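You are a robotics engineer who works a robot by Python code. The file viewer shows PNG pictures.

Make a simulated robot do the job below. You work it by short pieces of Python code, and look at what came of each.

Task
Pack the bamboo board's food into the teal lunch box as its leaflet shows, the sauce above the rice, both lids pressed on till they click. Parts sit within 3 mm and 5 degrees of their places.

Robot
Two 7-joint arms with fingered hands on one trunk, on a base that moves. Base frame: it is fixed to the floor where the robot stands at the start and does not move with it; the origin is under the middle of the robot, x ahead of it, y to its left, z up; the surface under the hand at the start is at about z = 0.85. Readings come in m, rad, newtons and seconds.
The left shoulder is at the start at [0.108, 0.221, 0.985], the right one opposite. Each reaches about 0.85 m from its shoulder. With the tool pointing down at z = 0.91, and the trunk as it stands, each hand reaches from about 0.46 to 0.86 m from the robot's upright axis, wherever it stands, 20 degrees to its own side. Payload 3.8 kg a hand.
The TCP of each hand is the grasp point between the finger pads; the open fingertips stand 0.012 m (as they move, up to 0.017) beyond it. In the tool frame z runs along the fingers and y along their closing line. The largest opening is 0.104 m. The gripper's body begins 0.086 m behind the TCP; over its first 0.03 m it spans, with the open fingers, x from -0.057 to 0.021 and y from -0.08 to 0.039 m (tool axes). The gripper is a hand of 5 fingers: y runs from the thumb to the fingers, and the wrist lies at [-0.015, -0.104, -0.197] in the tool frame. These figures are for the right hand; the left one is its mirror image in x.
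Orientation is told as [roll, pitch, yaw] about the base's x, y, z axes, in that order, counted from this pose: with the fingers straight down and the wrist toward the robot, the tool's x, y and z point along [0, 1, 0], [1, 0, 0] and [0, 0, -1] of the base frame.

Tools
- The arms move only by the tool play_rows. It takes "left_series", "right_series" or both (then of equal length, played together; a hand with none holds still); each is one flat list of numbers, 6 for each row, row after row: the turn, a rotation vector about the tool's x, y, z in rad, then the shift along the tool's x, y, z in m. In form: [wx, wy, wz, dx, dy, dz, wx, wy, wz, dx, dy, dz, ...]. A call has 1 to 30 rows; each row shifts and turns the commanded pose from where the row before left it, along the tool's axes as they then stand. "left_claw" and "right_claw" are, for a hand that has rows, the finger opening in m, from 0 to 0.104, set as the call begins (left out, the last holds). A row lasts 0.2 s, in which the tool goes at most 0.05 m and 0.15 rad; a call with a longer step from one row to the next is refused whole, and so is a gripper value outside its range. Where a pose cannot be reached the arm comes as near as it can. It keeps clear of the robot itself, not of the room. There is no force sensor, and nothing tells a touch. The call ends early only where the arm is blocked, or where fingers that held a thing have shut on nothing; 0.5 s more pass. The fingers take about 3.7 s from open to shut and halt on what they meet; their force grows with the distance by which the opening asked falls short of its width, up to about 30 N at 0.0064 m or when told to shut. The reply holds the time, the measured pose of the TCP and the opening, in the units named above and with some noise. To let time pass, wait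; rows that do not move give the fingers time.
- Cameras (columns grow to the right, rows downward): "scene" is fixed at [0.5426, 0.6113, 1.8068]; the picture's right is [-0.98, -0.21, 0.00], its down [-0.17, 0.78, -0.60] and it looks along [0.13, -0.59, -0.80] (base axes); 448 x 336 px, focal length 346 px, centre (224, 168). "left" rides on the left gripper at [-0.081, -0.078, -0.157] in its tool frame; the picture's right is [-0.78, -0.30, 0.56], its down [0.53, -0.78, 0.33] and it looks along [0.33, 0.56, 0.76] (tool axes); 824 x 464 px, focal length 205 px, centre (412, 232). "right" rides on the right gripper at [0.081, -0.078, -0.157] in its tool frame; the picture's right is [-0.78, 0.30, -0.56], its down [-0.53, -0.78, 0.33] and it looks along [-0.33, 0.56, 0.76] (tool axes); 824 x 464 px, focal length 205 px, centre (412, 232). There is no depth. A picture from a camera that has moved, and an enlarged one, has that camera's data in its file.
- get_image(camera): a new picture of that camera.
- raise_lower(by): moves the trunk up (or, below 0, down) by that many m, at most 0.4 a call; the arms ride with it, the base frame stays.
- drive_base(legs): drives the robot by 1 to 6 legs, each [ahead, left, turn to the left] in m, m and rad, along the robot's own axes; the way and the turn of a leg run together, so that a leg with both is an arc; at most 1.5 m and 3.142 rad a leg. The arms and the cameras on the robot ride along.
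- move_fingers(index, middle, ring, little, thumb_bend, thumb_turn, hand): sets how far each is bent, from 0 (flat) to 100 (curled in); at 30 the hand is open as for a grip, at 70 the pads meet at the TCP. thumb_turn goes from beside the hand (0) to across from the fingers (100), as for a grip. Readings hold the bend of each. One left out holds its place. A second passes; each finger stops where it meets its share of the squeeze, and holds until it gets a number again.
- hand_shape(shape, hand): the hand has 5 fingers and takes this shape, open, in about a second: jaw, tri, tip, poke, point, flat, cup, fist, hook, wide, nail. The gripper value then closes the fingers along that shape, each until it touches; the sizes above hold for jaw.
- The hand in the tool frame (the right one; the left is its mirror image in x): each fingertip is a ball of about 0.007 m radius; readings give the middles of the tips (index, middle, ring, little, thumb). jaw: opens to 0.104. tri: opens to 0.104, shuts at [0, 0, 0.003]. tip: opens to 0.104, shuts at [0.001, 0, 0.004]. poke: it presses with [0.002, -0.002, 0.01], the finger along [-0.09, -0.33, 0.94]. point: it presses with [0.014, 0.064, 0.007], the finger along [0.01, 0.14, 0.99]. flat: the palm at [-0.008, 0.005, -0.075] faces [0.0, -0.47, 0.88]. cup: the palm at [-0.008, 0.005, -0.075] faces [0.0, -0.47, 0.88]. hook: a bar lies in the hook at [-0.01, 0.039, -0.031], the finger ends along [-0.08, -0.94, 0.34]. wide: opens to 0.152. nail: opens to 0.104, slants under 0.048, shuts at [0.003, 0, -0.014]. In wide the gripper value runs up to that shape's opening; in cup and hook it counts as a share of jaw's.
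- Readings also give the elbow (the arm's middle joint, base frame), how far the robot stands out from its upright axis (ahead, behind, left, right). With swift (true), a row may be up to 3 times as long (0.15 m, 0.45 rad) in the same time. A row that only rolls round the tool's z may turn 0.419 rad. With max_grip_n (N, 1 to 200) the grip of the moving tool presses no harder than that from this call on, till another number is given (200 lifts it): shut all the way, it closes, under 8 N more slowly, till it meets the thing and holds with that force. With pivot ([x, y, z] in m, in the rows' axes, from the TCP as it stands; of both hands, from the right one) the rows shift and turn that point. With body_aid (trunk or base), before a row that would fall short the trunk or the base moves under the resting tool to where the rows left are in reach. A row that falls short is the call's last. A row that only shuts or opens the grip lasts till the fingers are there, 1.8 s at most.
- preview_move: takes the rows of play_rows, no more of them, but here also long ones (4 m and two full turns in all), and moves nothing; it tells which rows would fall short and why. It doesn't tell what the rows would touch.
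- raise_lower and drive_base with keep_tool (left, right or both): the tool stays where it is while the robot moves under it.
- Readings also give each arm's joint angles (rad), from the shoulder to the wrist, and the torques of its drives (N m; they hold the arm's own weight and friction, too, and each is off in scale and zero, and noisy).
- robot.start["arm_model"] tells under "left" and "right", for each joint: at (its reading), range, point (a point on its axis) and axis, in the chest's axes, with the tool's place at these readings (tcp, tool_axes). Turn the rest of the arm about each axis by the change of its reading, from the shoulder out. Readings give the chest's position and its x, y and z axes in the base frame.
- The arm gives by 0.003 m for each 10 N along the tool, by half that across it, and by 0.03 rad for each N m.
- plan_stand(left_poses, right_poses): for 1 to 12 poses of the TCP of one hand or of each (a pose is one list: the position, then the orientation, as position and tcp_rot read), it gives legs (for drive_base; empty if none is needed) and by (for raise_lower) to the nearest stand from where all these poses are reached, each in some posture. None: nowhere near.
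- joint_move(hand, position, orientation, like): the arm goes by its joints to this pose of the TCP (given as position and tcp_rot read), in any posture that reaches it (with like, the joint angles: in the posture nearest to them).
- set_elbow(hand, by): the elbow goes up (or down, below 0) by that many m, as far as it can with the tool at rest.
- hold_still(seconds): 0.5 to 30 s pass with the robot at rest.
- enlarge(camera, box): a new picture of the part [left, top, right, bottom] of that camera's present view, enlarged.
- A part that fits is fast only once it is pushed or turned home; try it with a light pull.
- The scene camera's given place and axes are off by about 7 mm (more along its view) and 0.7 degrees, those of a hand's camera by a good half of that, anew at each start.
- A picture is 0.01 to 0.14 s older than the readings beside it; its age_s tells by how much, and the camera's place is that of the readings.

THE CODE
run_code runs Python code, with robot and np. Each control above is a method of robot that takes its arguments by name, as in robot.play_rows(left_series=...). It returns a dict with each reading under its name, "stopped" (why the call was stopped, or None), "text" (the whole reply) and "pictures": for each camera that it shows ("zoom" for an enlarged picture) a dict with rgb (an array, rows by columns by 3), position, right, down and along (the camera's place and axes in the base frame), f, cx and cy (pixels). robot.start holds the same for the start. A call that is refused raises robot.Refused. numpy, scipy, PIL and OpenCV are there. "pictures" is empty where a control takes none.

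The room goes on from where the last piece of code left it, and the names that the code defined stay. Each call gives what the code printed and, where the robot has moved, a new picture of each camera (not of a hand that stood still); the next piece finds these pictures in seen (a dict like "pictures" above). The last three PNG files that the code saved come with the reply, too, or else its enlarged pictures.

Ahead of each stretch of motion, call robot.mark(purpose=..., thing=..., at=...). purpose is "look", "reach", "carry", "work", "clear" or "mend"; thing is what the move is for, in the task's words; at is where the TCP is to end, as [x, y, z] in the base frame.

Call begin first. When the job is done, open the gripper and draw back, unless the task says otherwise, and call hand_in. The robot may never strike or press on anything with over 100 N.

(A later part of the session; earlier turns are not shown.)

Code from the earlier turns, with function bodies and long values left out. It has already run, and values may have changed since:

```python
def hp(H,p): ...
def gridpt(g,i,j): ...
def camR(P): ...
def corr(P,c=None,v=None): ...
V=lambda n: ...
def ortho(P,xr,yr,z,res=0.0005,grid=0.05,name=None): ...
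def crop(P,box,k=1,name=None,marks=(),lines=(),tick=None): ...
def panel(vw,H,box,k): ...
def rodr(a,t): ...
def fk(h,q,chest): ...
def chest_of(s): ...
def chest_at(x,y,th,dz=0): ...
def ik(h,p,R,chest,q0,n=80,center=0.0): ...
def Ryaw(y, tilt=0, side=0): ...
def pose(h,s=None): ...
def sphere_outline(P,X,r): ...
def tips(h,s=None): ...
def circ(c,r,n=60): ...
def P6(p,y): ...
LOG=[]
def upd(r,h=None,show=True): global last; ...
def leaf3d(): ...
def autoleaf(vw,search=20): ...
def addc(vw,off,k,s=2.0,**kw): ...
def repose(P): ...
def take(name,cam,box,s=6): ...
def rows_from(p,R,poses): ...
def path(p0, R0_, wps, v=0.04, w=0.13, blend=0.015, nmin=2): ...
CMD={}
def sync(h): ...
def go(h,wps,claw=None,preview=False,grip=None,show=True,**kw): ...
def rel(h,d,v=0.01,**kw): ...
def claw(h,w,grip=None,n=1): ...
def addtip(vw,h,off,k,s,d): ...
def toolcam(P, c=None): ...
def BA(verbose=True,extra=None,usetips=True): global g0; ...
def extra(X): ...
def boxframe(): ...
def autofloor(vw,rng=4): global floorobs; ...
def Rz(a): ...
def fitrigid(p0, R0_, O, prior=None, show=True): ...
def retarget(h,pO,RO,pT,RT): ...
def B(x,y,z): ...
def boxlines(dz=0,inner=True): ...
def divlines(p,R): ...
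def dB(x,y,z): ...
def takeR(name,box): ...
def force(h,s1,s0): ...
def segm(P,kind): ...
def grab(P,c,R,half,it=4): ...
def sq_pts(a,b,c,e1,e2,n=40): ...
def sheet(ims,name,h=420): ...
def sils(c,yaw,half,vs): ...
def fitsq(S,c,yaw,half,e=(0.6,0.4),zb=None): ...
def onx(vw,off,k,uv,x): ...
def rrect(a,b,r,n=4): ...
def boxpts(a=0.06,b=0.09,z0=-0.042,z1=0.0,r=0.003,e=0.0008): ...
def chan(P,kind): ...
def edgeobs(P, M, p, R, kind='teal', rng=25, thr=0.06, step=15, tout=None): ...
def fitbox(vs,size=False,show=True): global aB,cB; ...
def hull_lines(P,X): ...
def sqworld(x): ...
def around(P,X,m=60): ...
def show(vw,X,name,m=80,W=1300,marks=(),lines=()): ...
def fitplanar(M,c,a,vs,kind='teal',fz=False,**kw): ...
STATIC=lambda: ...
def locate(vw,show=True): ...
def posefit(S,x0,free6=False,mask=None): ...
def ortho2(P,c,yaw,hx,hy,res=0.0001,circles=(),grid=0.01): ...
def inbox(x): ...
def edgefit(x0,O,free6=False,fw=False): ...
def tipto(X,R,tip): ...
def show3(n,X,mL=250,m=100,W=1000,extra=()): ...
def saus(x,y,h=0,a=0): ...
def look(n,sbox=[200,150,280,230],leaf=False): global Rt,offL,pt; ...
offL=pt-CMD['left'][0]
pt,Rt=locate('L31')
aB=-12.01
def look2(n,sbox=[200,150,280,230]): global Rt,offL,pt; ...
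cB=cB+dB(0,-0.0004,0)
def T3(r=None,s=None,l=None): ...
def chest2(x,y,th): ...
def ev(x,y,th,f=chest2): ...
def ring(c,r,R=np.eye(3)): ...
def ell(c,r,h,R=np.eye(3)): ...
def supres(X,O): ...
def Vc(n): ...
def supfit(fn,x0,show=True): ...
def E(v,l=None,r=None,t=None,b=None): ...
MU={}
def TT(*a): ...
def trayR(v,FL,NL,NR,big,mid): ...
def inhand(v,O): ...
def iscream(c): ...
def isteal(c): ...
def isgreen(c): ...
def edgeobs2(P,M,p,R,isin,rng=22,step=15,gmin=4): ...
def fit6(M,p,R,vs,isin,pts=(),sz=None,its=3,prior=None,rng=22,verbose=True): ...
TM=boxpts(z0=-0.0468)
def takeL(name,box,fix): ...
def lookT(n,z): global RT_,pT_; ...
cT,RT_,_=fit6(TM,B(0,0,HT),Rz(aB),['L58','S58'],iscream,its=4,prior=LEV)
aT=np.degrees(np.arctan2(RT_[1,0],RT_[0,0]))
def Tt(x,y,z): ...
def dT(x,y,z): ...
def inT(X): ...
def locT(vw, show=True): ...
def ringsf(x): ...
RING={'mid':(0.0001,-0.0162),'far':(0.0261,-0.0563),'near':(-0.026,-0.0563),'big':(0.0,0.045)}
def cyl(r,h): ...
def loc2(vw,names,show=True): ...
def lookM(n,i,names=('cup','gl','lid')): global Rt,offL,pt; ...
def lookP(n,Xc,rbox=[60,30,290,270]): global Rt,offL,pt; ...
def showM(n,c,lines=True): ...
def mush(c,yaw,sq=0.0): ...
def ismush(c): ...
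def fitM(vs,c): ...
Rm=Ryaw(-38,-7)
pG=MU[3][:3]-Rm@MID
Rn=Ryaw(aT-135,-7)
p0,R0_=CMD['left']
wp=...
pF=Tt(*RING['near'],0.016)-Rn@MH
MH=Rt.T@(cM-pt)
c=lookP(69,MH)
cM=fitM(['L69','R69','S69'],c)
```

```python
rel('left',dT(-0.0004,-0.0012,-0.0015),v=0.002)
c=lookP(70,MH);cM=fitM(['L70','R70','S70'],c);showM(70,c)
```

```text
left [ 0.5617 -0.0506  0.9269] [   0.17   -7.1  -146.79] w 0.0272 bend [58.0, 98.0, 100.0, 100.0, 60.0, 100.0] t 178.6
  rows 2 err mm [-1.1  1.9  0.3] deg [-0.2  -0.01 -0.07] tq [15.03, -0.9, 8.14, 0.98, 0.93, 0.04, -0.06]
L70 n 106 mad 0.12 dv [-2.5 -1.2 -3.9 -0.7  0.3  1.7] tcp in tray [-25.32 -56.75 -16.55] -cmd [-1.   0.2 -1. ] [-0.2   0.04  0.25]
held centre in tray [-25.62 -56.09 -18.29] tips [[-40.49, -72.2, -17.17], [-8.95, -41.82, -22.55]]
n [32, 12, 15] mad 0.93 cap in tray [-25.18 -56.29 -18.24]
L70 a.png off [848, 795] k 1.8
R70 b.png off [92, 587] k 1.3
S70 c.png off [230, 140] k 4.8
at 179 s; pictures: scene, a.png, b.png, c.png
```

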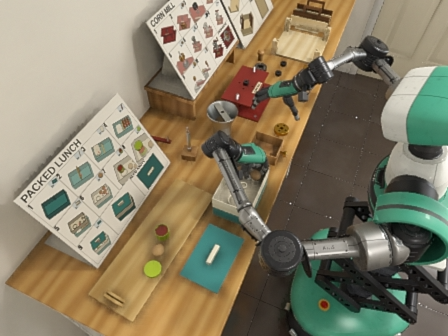

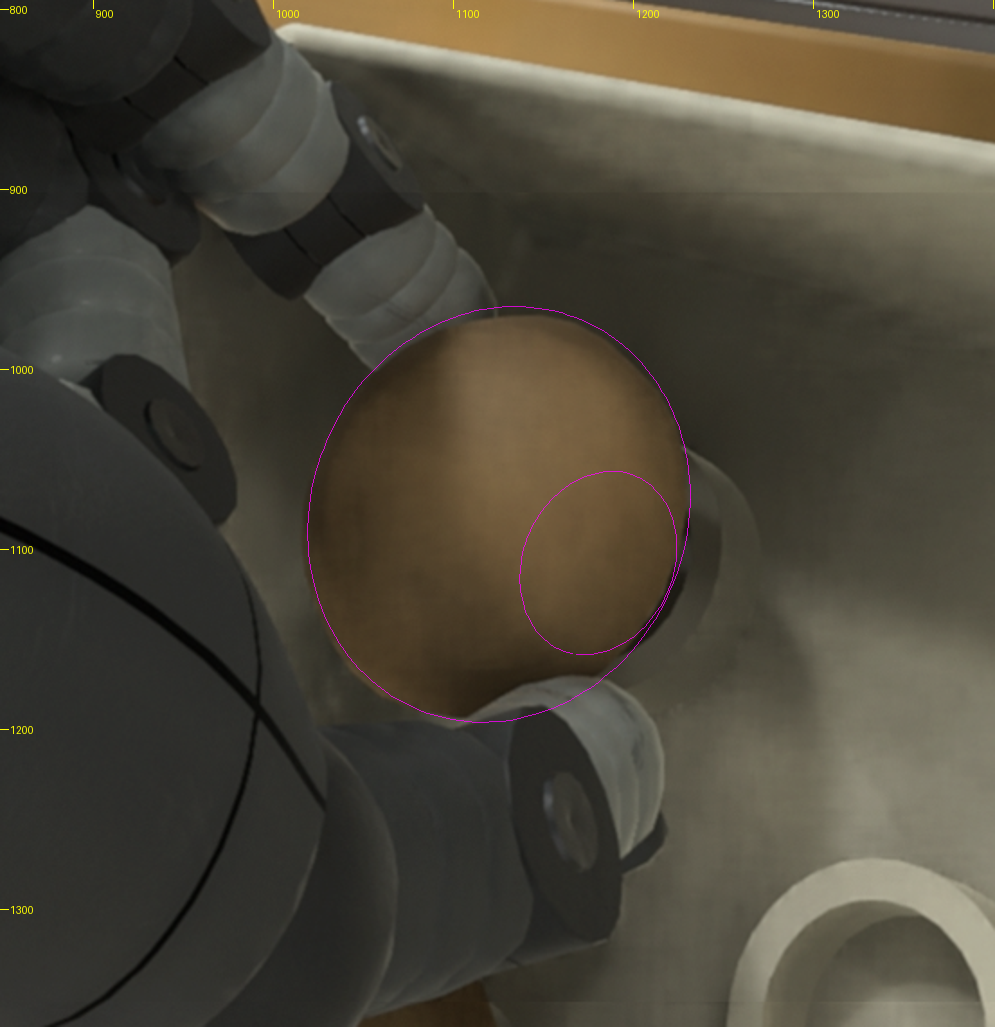

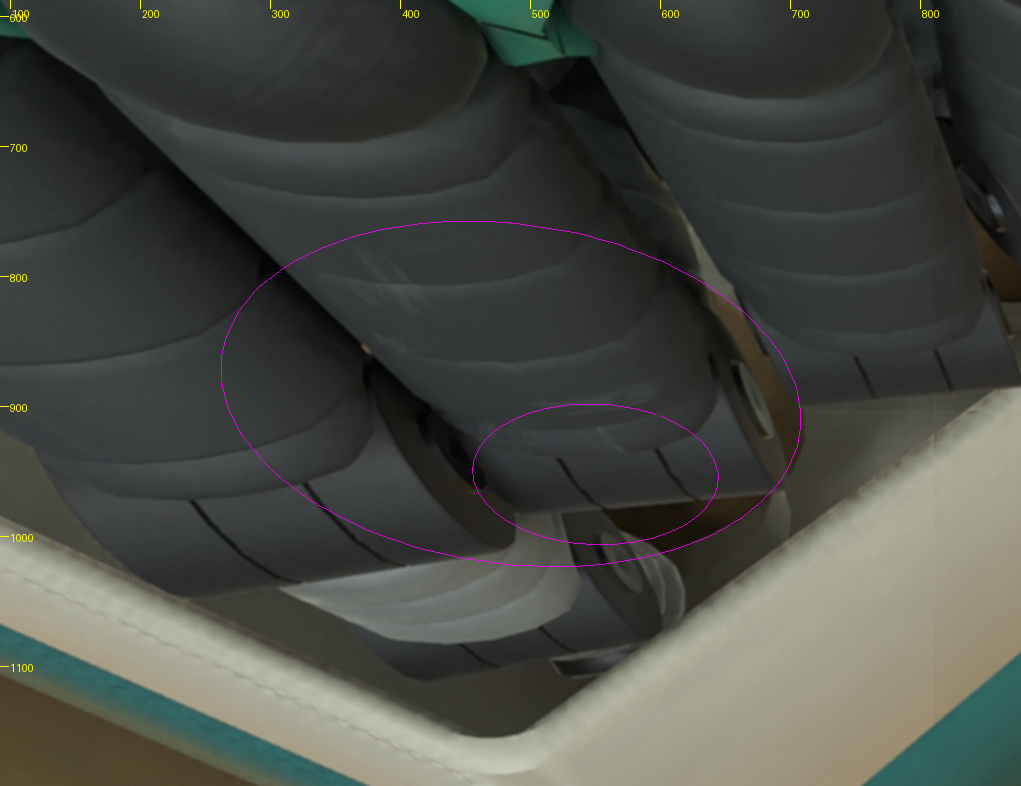

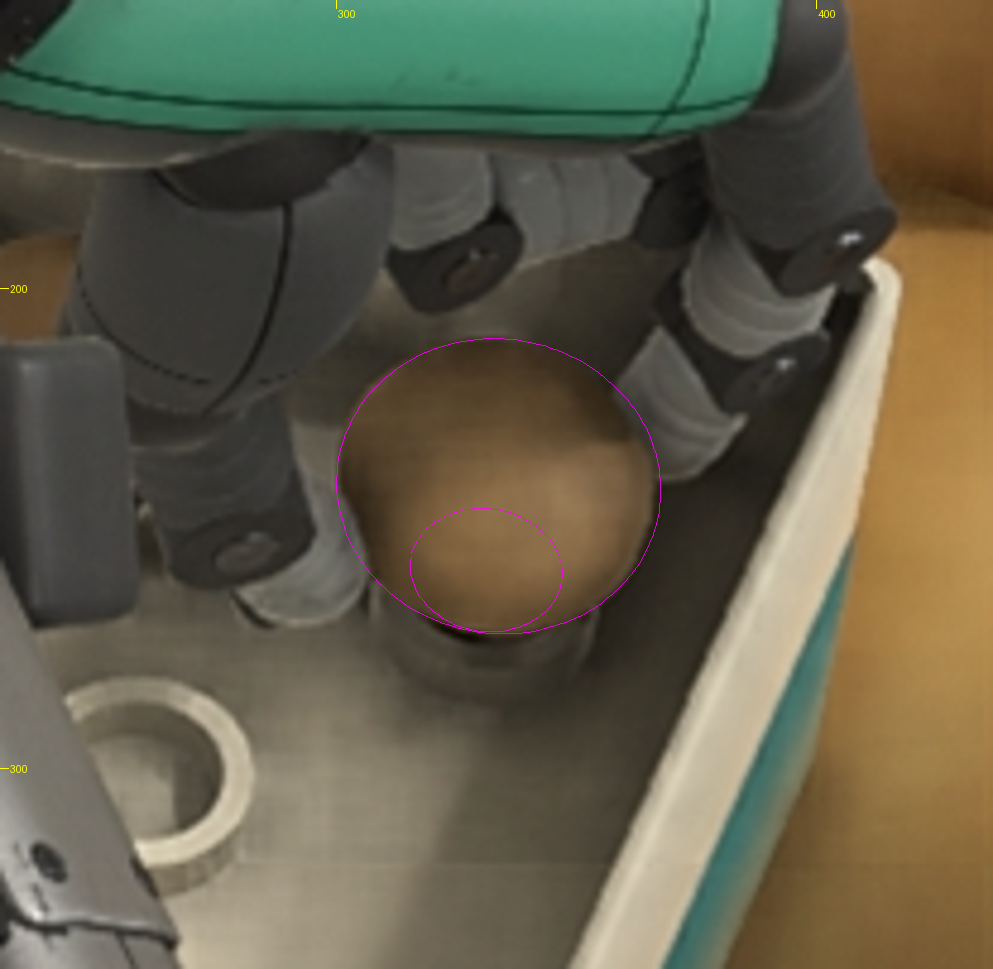

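```python
rel('left',dT(-0.0008,0.0,-0.0070),v=0.003);print(force('left',LOG[-1],LOG[-2]))
c=lookP(71,MH);cM=fitM(['L71','R71','S71'],c);showM(71,Tt(*RING['near'],-0.0254))
```

```text
left [ 0.5624 -0.0508  0.9207] [   0.23   -7.16 -146.73] w 0.0272 bend [58.0, 98.0, 100.0, 100.0, 60.0, 100.0] t 179.5
  rows 3 err mm [0.4 1.5 1.1] deg [-0.28  0.01 -0.01] tq [14.96, -0.05, 8.1, 1.27, 0.93, 0.03, -0.08]
[ 0.0252 -0.2197  0.007 ]
L71 n 103 mad 0.12 dv [-2.1 -0.2 -4.5  0.1 -0.9  1.4] tcp in tray [-25.95 -56.13 -22.77] -cmd [-0.7  0.8 -0.3] [-0.19  0.08  0.23]
held centre in tray [-26.25 -55.47 -24.51] tips [[-41.12, -71.56, -23.38], [-9.58, -41.2, -28.78]]
n [36, 12, 15] mad 1.16 cap in tray [-26.   -55.64 -24.62]
L71 a.png off [848, 797] k 1.8
R71 b.png off [124, 622] k 1.3
S71 c.png off [229, 148] k 4.8
at 179 s; pictures: scene, left, a.png, b.png, c.png
```

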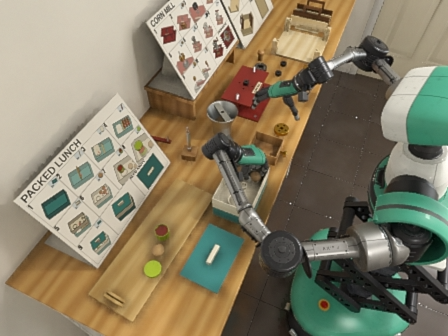

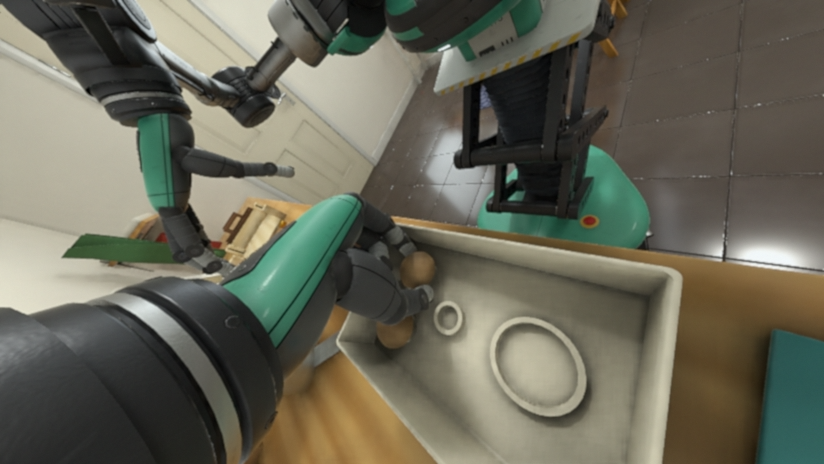

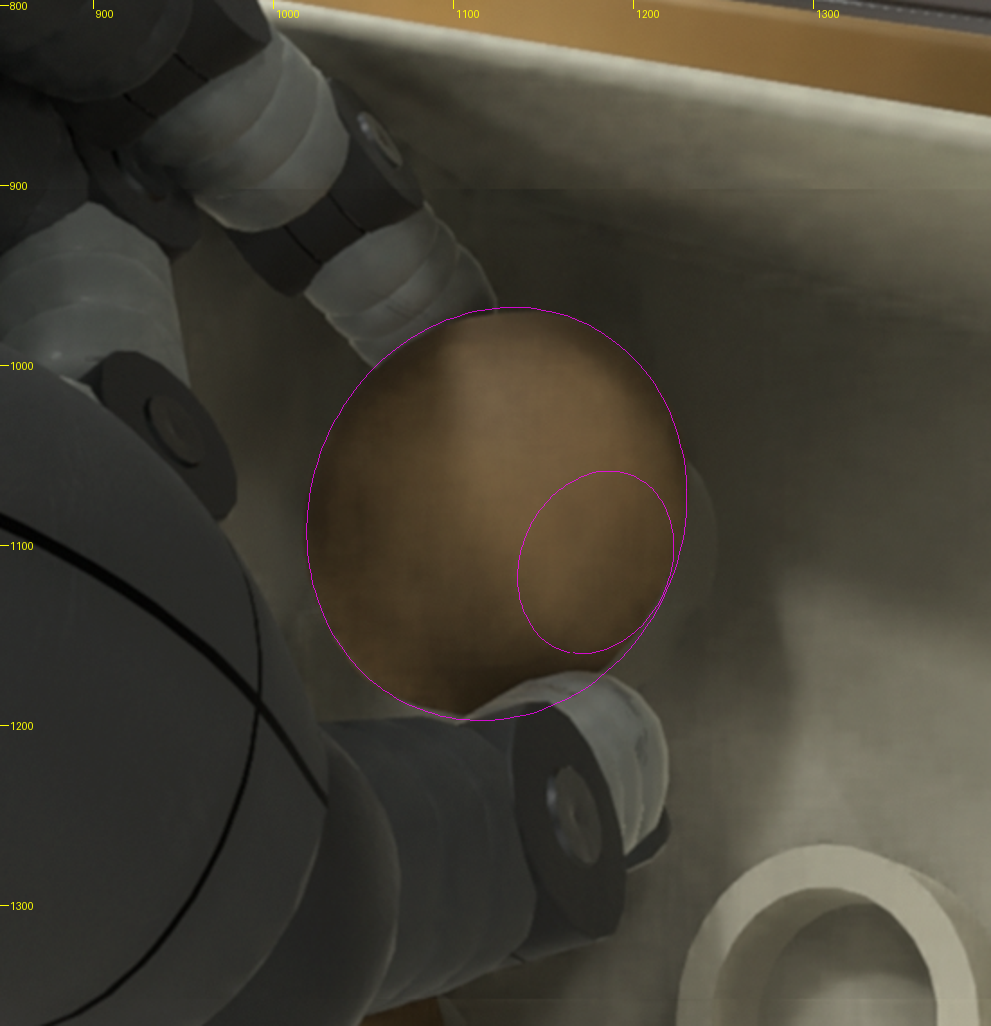

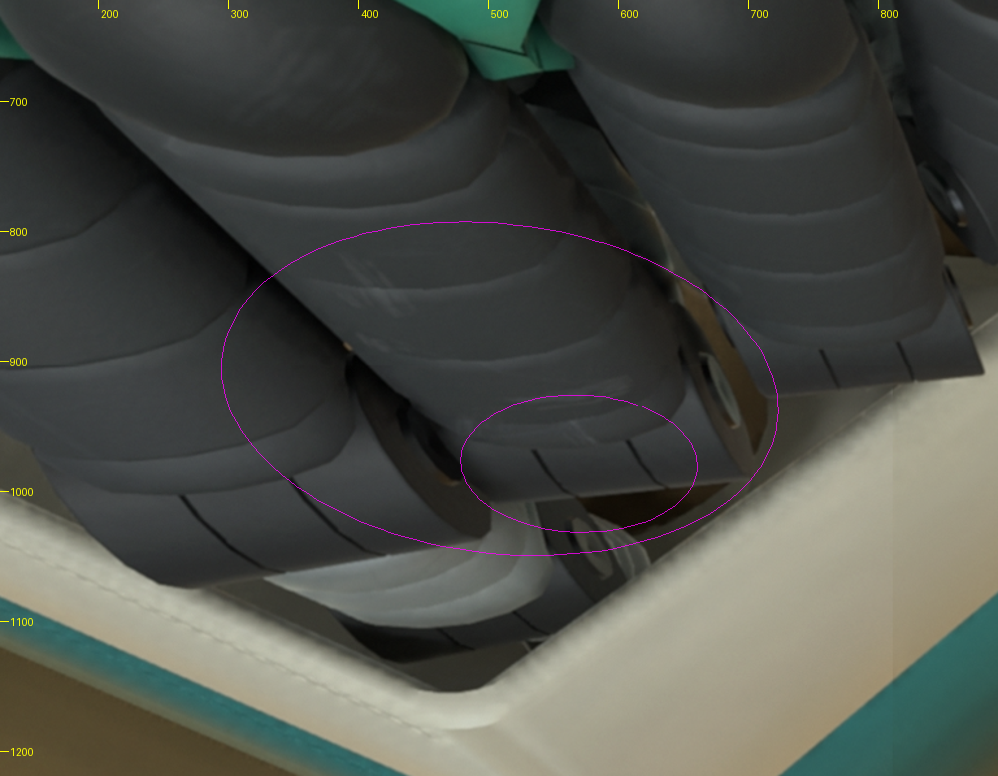

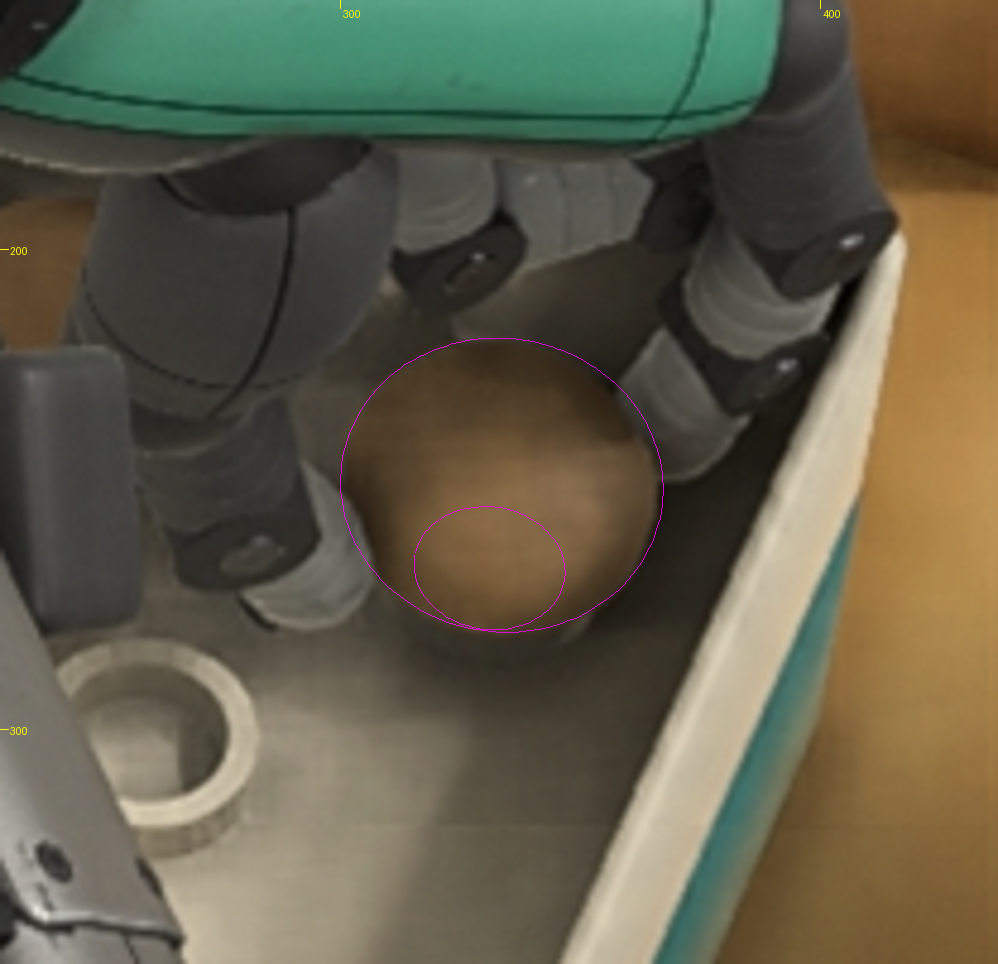

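```python
p0,R0_=CMD['left'];yh=Rz(aT-135)@[1,0,0]
robot.mark(purpose='clear',thing='second mushroom',at=(p0+[0,0,0.05]).tolist())
claw('left',0.040,grip=20)
go('left',[(p0-0.0008*yh+[0,0,0.004],R0_,0.003),(p0-0.0008*yh+[0,0,0.02],R0_,0.01),(p0+dT(0.005,0.005,0.048),R0_,0.02)],claw=0.043,blend=0.002)
lookP(72,MH);c=fitM(['L72','R72','S72'],Tt(*RING['near'],-0.0254));fitM(['L72','R72','S72'],Tt(*RING['far'],-0.0254));showM(72,Tt(*RING['near'],-0.0254))
```

```text
left [ 0.5621 -0.0509  0.9205] [   0.23   -7.16 -146.73] w 0.0397 bend [55.0, 93.0, 95.0, 97.0, 56.0, 100.0] t 181.2
  tips [[-0.0002, 0.0256, 0.0024], [0.0081, -0.0038, -0.0475], [0.0251, -0.0073, -0.0548], [0.0364, -0.0072, -0.0636], [0.0001, -0.0277, 0.0038]]
left [ 0.5675 -0.048   0.9671] [   0.23   -7.16 -146.73] w 0.0418 bend [53.0, 93.0, 95.0, 96.0, 55.0, 100.0] t 182.8
  rows 6 err mm [-0.4  0.5 -0.5] deg [-0.28  0.01 -0.01] tq [15.23, -0.24, 8.1, 1.22, 0.98, -0.03, -0.01]
L72 n 128 mad 0.08 dv [-5.9 -4.  -8.2  0.4  0.5  0.7] tcp in tray [-19.3  -51.39  23.97] -cmd [ 0.8  0.2 -1.5] [-0.23  0.02  0.62]
held centre in tray [-19.6  -50.74  22.23] tips [[-40.2, -72.17, 23.63], [2.18, -30.05, 17.06]]
n [26, 62, 16] mad 1.29 cap in tray [-27.59 -55.95 -25.69]
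n [13, 51, 3] mad 0.79 cap in tray [ 23.26 -56.08 -25.12]
L72 a.png off [1004, 849] k 1.9
R72 b.png off [124, 622] k 1.3
S72 c.png off [229, 148] k 4.8
at 183 s; pictures: scene, left, a.png, b.png, c.png
```

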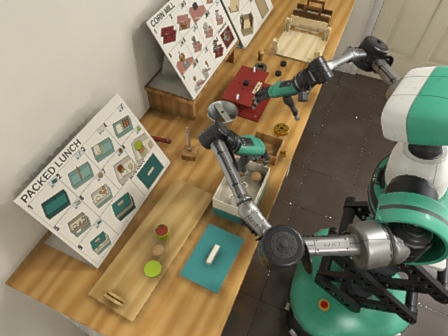

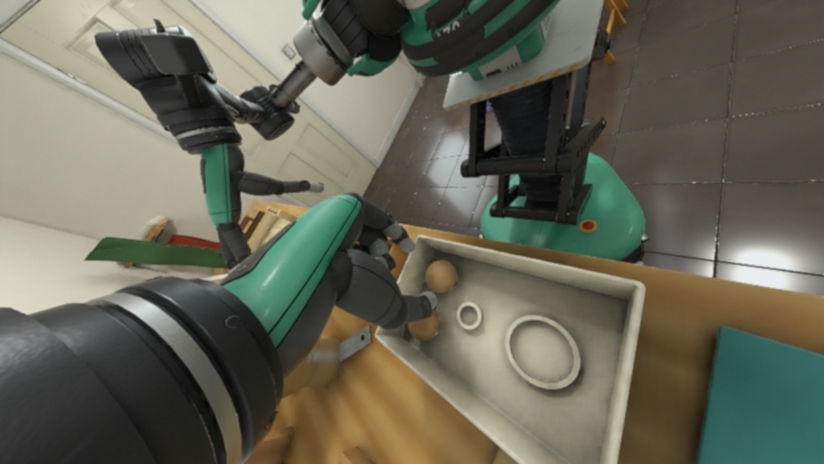

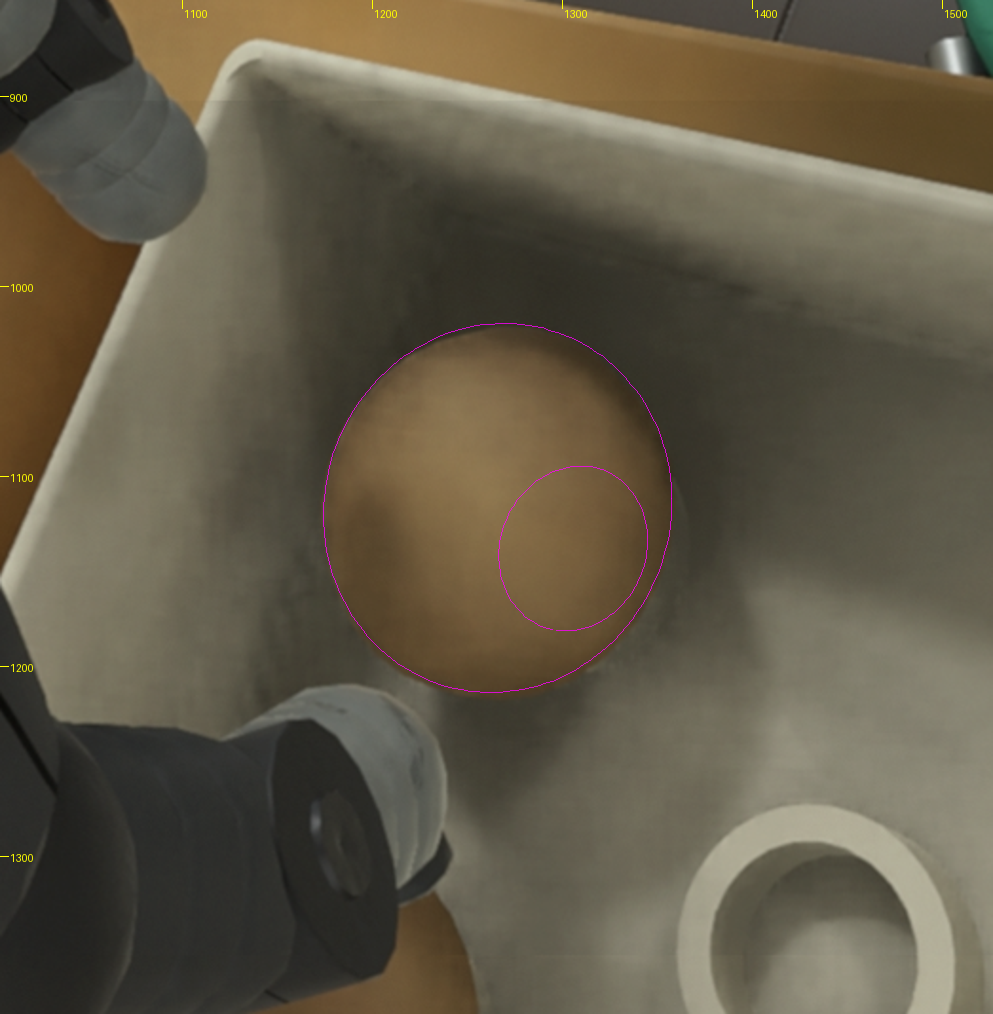

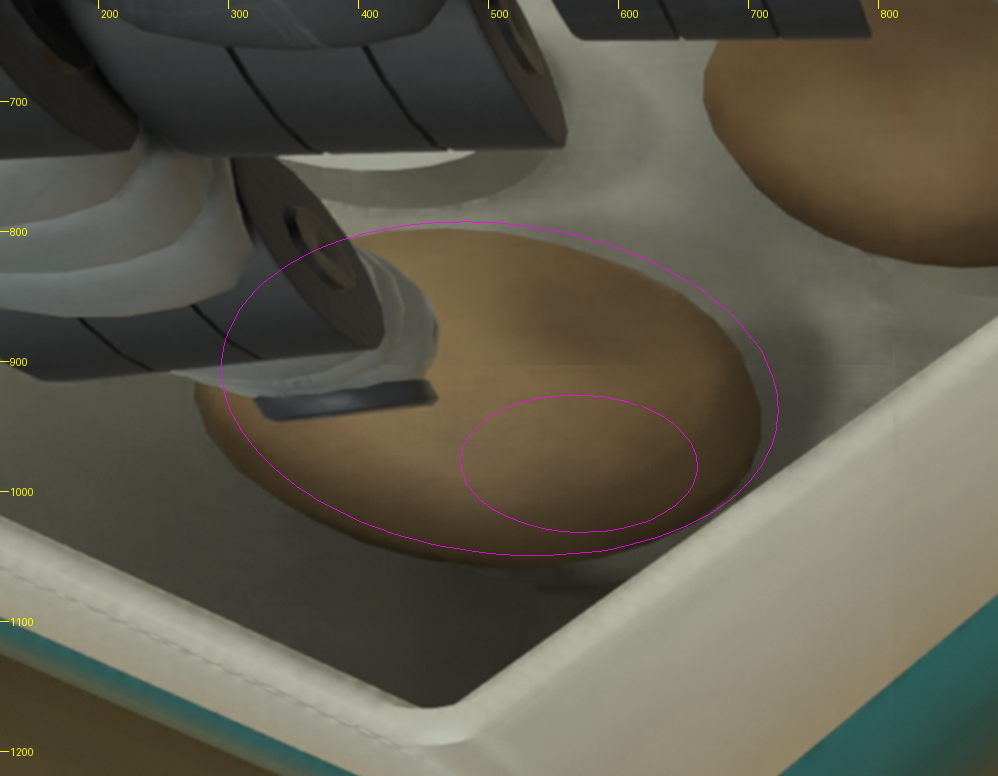

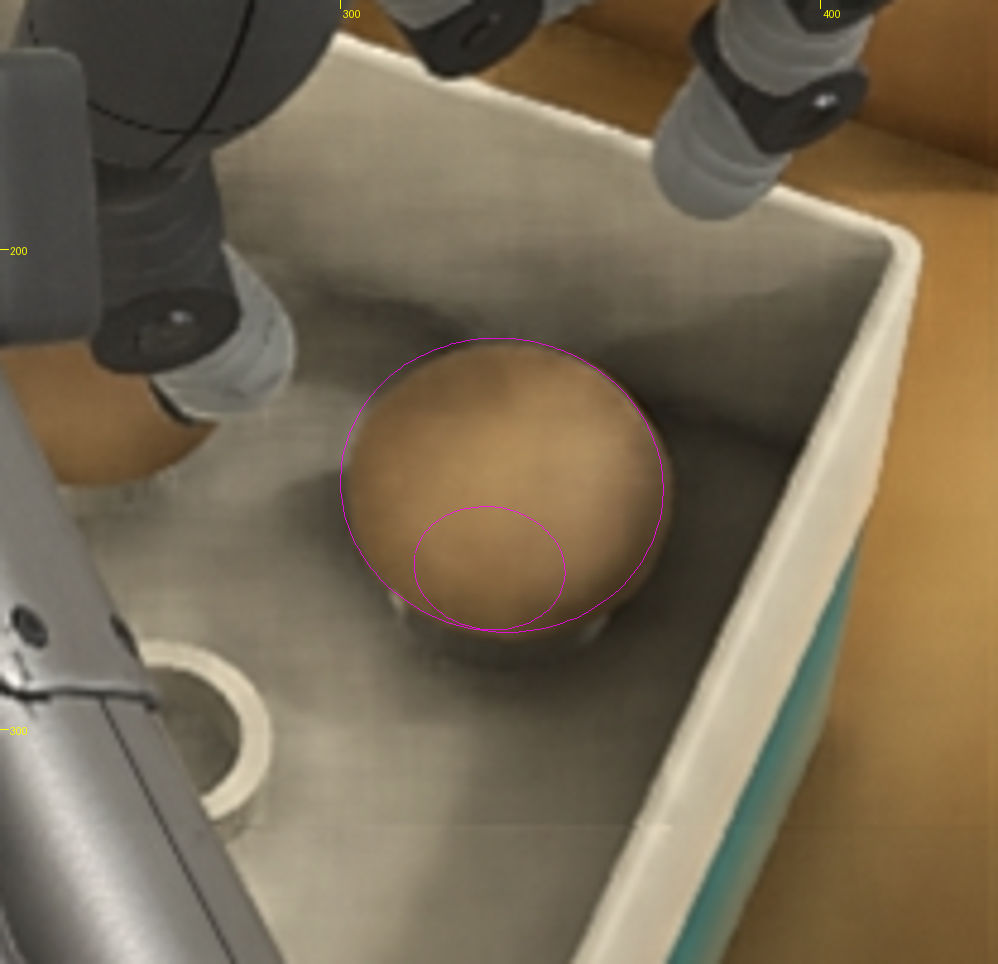

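```python
def fittray(vs,free=False):
    global cT,aT
    if free: fit6(TM,cT,Rz(aT),vs,iscream)
    c_,R_,_=fit6(TM,cT,Rz(aT),vs,iscream,prior=[1,1,1e-7,1e-7,1e-7,1],verbose=False);a_=np.degrees(np.arctan2(R_[1,0],R_[0,0]));print('tray moved',inT(c_),round(a_-aT,2));cT,aT=c_,a_
for v in ['R65','R68','R71']: fit6(TM,cT,Rz(aT),[v],iscream,prior=[1,1,1e-7,1e-7,1e-7,1])
fittray(['R72','S72'],True)
for v in ['R58','R72']: fit6(boxpts(),cB,Rz(aB),[v,'S'+v[1:]],isteal,prior=[1,1,1e-7,1e-7,1e-7,1])
locT('L72');fitM(['L72','R72','S72'],Tt(*RING['near'],-0.0254));fitM(['L72','R72','S72'],Tt(*RING['far'],-0.0254))
crop(V('R72'),[0,0,1380,1440],0.9,'a.png')
```

```text
n [96] mad 0.19 size [120.  180.   46.8] in box [-0.43 -1.   46.66] [-0.    0.    0.12]
n [76] mad 0.22 size [120.  180.   46.8] in box [-0.16 -1.04 46.66] [-0.    0.    0.13]
n [74] mad 0.27 size [120.  180.   46.8] in box [-0.15 -1.04 46.66] [-0.    0.    0.13]
n [73, 50] mad 0.5 size [120.  180.   46.8] in box [-1.51 -1.31 46.76] [ 0.09 -0.21 -0.38]
tray moved [-1.61 -0.38 -0.  ] -0.61
n [] mad 0.0 size [120. 180.  42.] in box [-609.17  418.45    0.  ] [   0.      0.   -127.83]
n [3] mad 0.0 size [120. 180.  42.] in box [-0.01 -0.    0.  ] [0.   0.   0.01]
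L72 n 128 mad 0.07 dv [ 0.1  0.1 -0.5  0.6 -0.3  1.1] tcp in tray [-19.32 -51.38  23.97] -cmd [-1.3  0.5 -1.5] [-0.25 -0.01  0.01]
n [39, 64, 16] mad 0.94 cap in tray [-25.56 -56.   -25.3 ]
n [24, 51, 3] mad 0.65 cap in tray [ 25.44 -55.39 -25.14]
at 183 s; pictures: a.png
```

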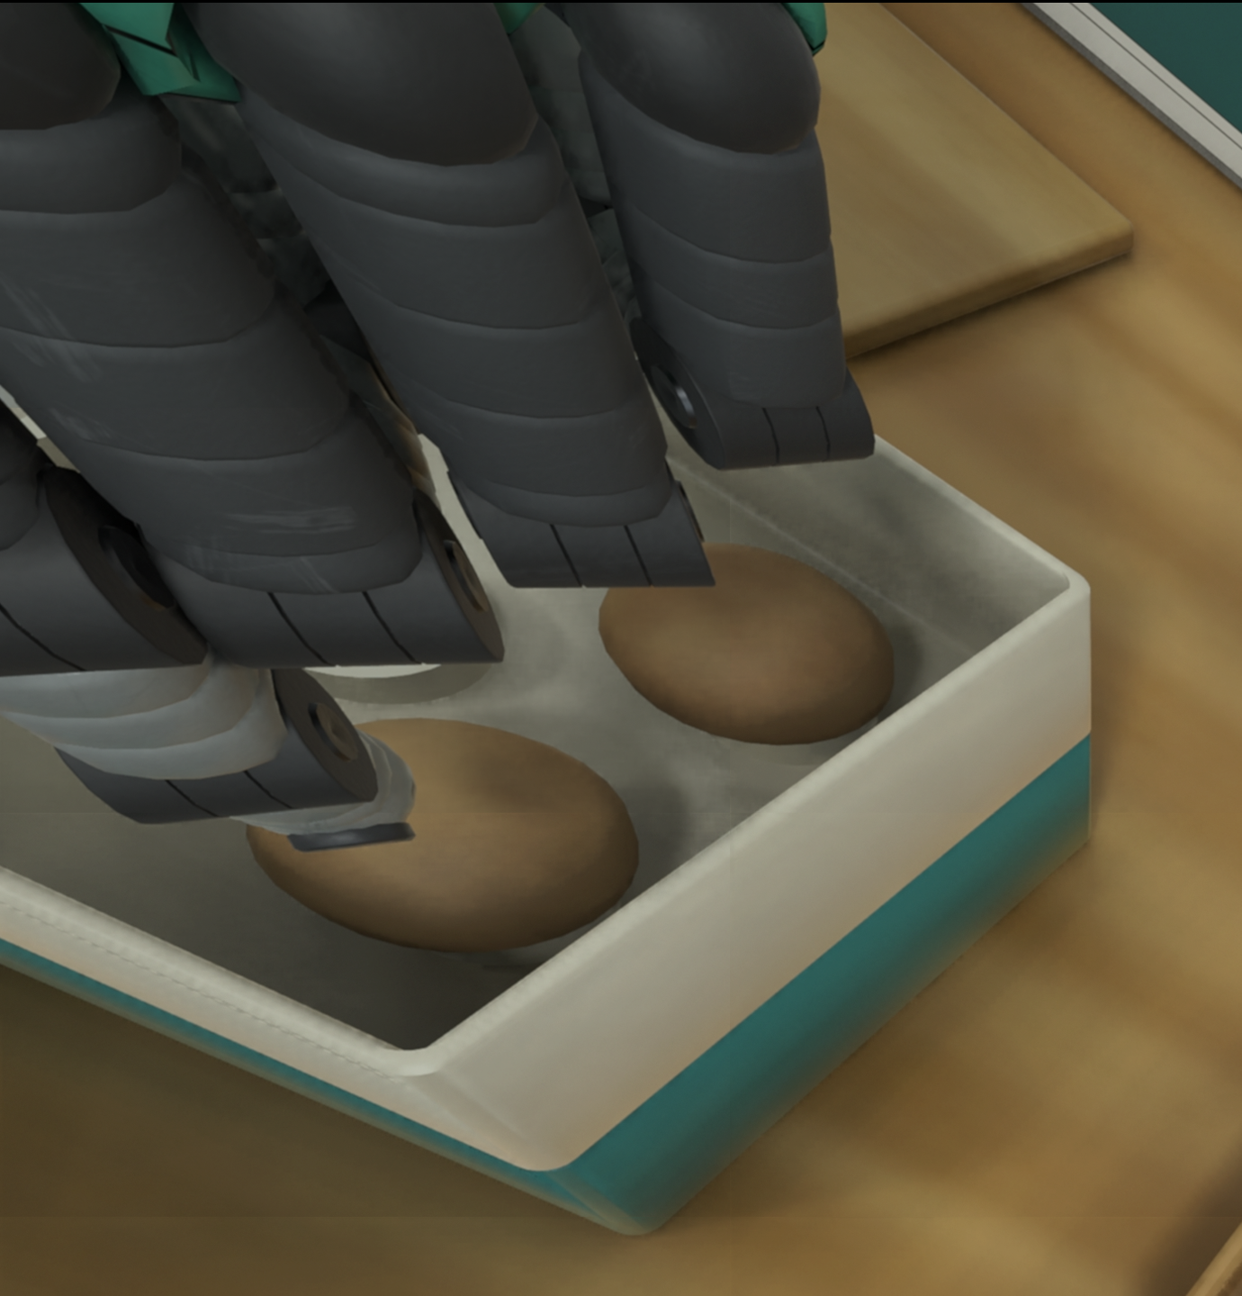

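```python
Rm=Ryaw(-12,-3);MID=np.array([-0.0003,-0.0012,0.0034]);pG=MU[2][:3]-Rm@MID
robot.mark(purpose='reach',thing='third mushroom',at=pG.tolist())
p0,R0_=CMD['left']
wp=[(np.r_[p0[:2]+0.35*(pG-p0)[:2],0.985],Ryaw(-100,-6)),(pG+[-0.01,-0.012,0.075],Ryaw(-16,-3)),(pG+[0,0,0.028],Rm,0.02)]
go('left',wp+[(pG,Rm)],preview=True,blend=0.03,w=0.14)
go('left',wp,blend=0.03,claw=0.052,w=0.14)
lookM(73,2)
```

```text
23 rows; every row is in reach
left fingertips at the last pose, as now bent (base frame): [[0.83, 0.23, 0.878], [0.796, 0.245, 0.927], [0.797, 0.262, 0.935], [0.798, 0.273, 0.942], [0.772, 0.242, 0.876]]
left [0.801  0.2366 0.9087] [  0.06  -2.98 -12.43] w 0.0497 bend [50.0, 93.0, 95.0, 96.0, 51.0, 100.0] t 187.2
  rows 21 err mm [-0.   1.3 -0.2] deg [ 0.06  0.01 -0.43] tq [12.67, -0.77, 9.03, 0.74, -0.13, 0.82, -0.11]
L73 n [23, 8, 55] rms 0.28 dv [ 0.3 -0.2 -0.2 -0.2 -1.   1.3] tcp [0.8028 0.2363 0.9083] -cmd [ 1.8  1.  -0.5] [ 0.02 -0.03 -0.39]
tips tool [[-0.0004, 0.0332, 0.0037], [-0.0001, -0.0329, 0.0043]] mush in tool [-1.7 -4.2 30.7]
L73 a.png off [529, 542] k 1.2
at 187 s; pictures: scene, left, a.png
```

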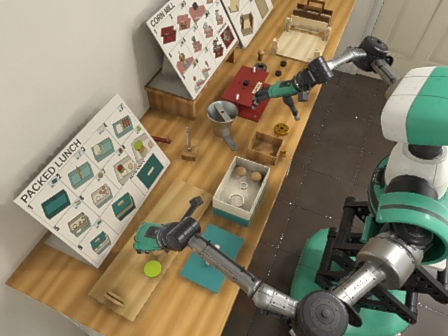

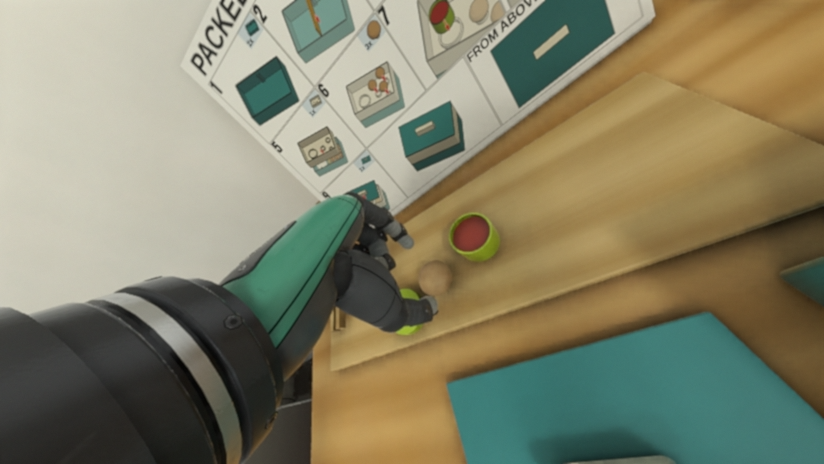

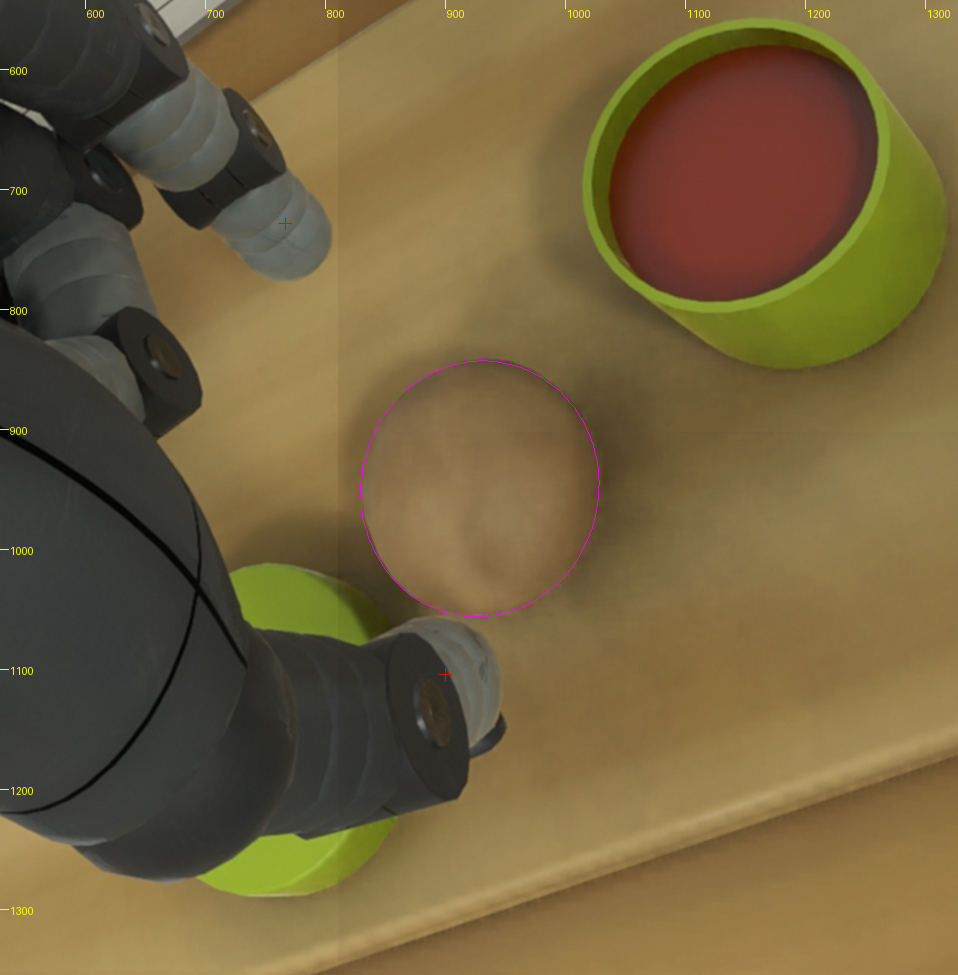

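```python
go('left',[(pG-offL*[0.55,0.55,0.8],Rm)],v=0.01)
claw('left',0.02,grip=4)
lookM(74,2)
```

```text
left [0.7999 0.2353 0.882 ] [  0.06  -2.98 -11.97] w 0.0497 bend [50.0, 93.0, 95.0, 96.0, 51.0, 100.0] t 188.4
  rows 4 err mm [-0.2  0.6  0.7] deg [0.06 0.01 0.03] tq [12.3, 0.25, 8.9, 0.5, -0.09, 0.81, -0.1]
left [0.7999 0.2356 0.8821] [  0.06  -2.98 -11.97] w 0.0273 bend [58.0, 96.0, 98.0, 99.0, 59.0, 100.0] t 189.5
  tips [[0.0005, 0.0216, 0.0035], [0.0079, -0.0032, -0.052], [0.0251, -0.0063, -0.0585], [0.0358, -0.0079, -0.0652], [-0.0005, -0.0235, 0.0034]]
L74 n [25, 9, 44] rms 0.26 dv [ 0.5 -0.1  0.  -0.1 -1.1  1.7] tcp [0.802  0.2351 0.8813] -cmd [ 1.9  0.3 -0. ] [ 0.02 -0.    0.08]
tips tool [[0.0005, 0.0216, 0.0035], [-0.0005, -0.0235, 0.0034]] mush in tool [-0.3 -2.2  3.8]
L74 a.png off [427, 497] k 1.2
at 189 s; pictures: scene, left, a.png
```

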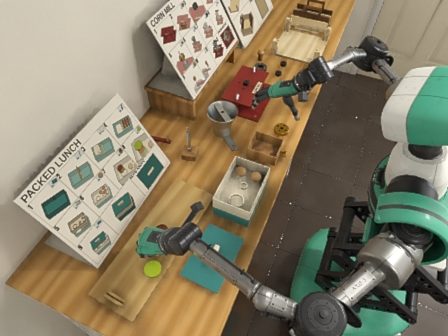

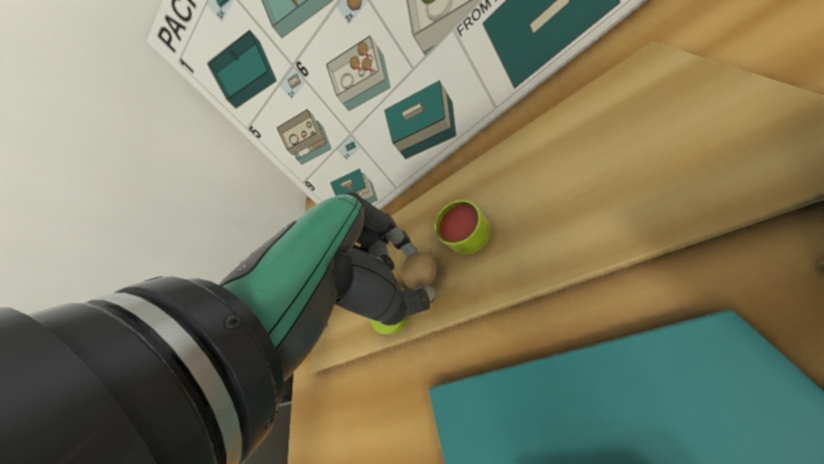

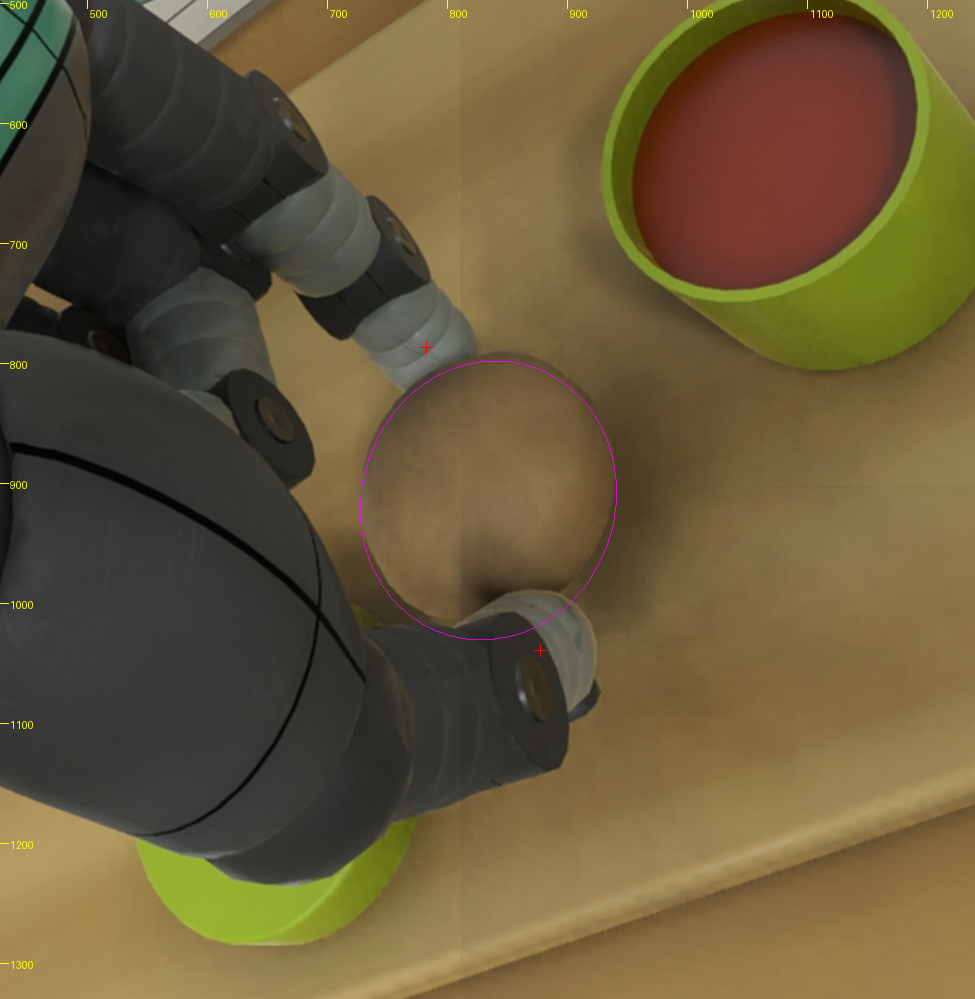

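```python
MH=np.array([-0.0005,-0.0004,0.0036]);Rc=Ryaw(aT-5,-3)
robot.mark(purpose='carry',thing='third mushroom',at=(Tt(*RING['mid'],-0.0254)-Rc@MH).tolist())
pF=Tt(*RING['mid'],-0.002)-Rc@MH;p0,R0_=CMD['left']
wp=[(p0+[0,0,0.04],R0_,0.012),(np.r_[p0[:2]+0.25*(pF-p0)[:2],0.985],Rc),(np.r_[pF[:2]+0.02*(p0-pF)[:2],0.988],Rc),(pF,Rc,0.015)]
go('left',wp+[(pF-[0,0,0.025],Rc)],blend=0.02,v=0.035,preview=True)
go('left',wp,blend=0.02,v=0.035)
c=lookP(75,MH,rbox=[0,0,290,270]);cM=fitM(['L75','R75','S75'],c);showM(75,cM);print((cM-pt)@Rt*1000)
```

```text
19 rows; every row is in reach
left fingertips at the last pose, as now bent (base frame): [[0.614, -0.023, 0.915], [0.589, -0.007, 0.97], [0.591, 0.01, 0.977], [0.593, 0.021, 0.984], [0.571, -0.01, 0.914]]
left [ 0.5923 -0.0175  0.9434] [  0.06  -3.09 -17.48] w 0.0267 bend [58.0, 98.0, 100.0, 100.0, 59.0, 100.0] t 193.5
  rows 18 err mm [-1.1 -0.2 -0.4] deg [ 0.03 -0.11 -0.16] tq [11.09, -1.09, 8.12, -0.26, -0.59, 0.31, -0.07]
L75 n 138 mad 0.21 dv [ 1.3  4.6 -0.2 -0.9 -0.  -0.1] tcp in tray [ -0.55 -16.06   1.34] -cmd [-1.  -0.1 -0.3] [-0.17  0.03 -0.32]
held centre in tray [ -0.81 -16.55  -2.27] tips [[21.15, -17.59, -1.02], [-23.79, -14.41, -3.29]]
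n [35, 56, 7] mad 1.18 cap in tray [ -0.28 -16.09  -3.8 ]
L75 a.png off [857, 799] k 1.8
R75 b.png off [160, 356] k 1.2
S75 c.png off [162, 165] k 4.8
[0.0154 0.0043 5.1492]
at 193 s; pictures: scene, left, a.png, b.png, c.png
```

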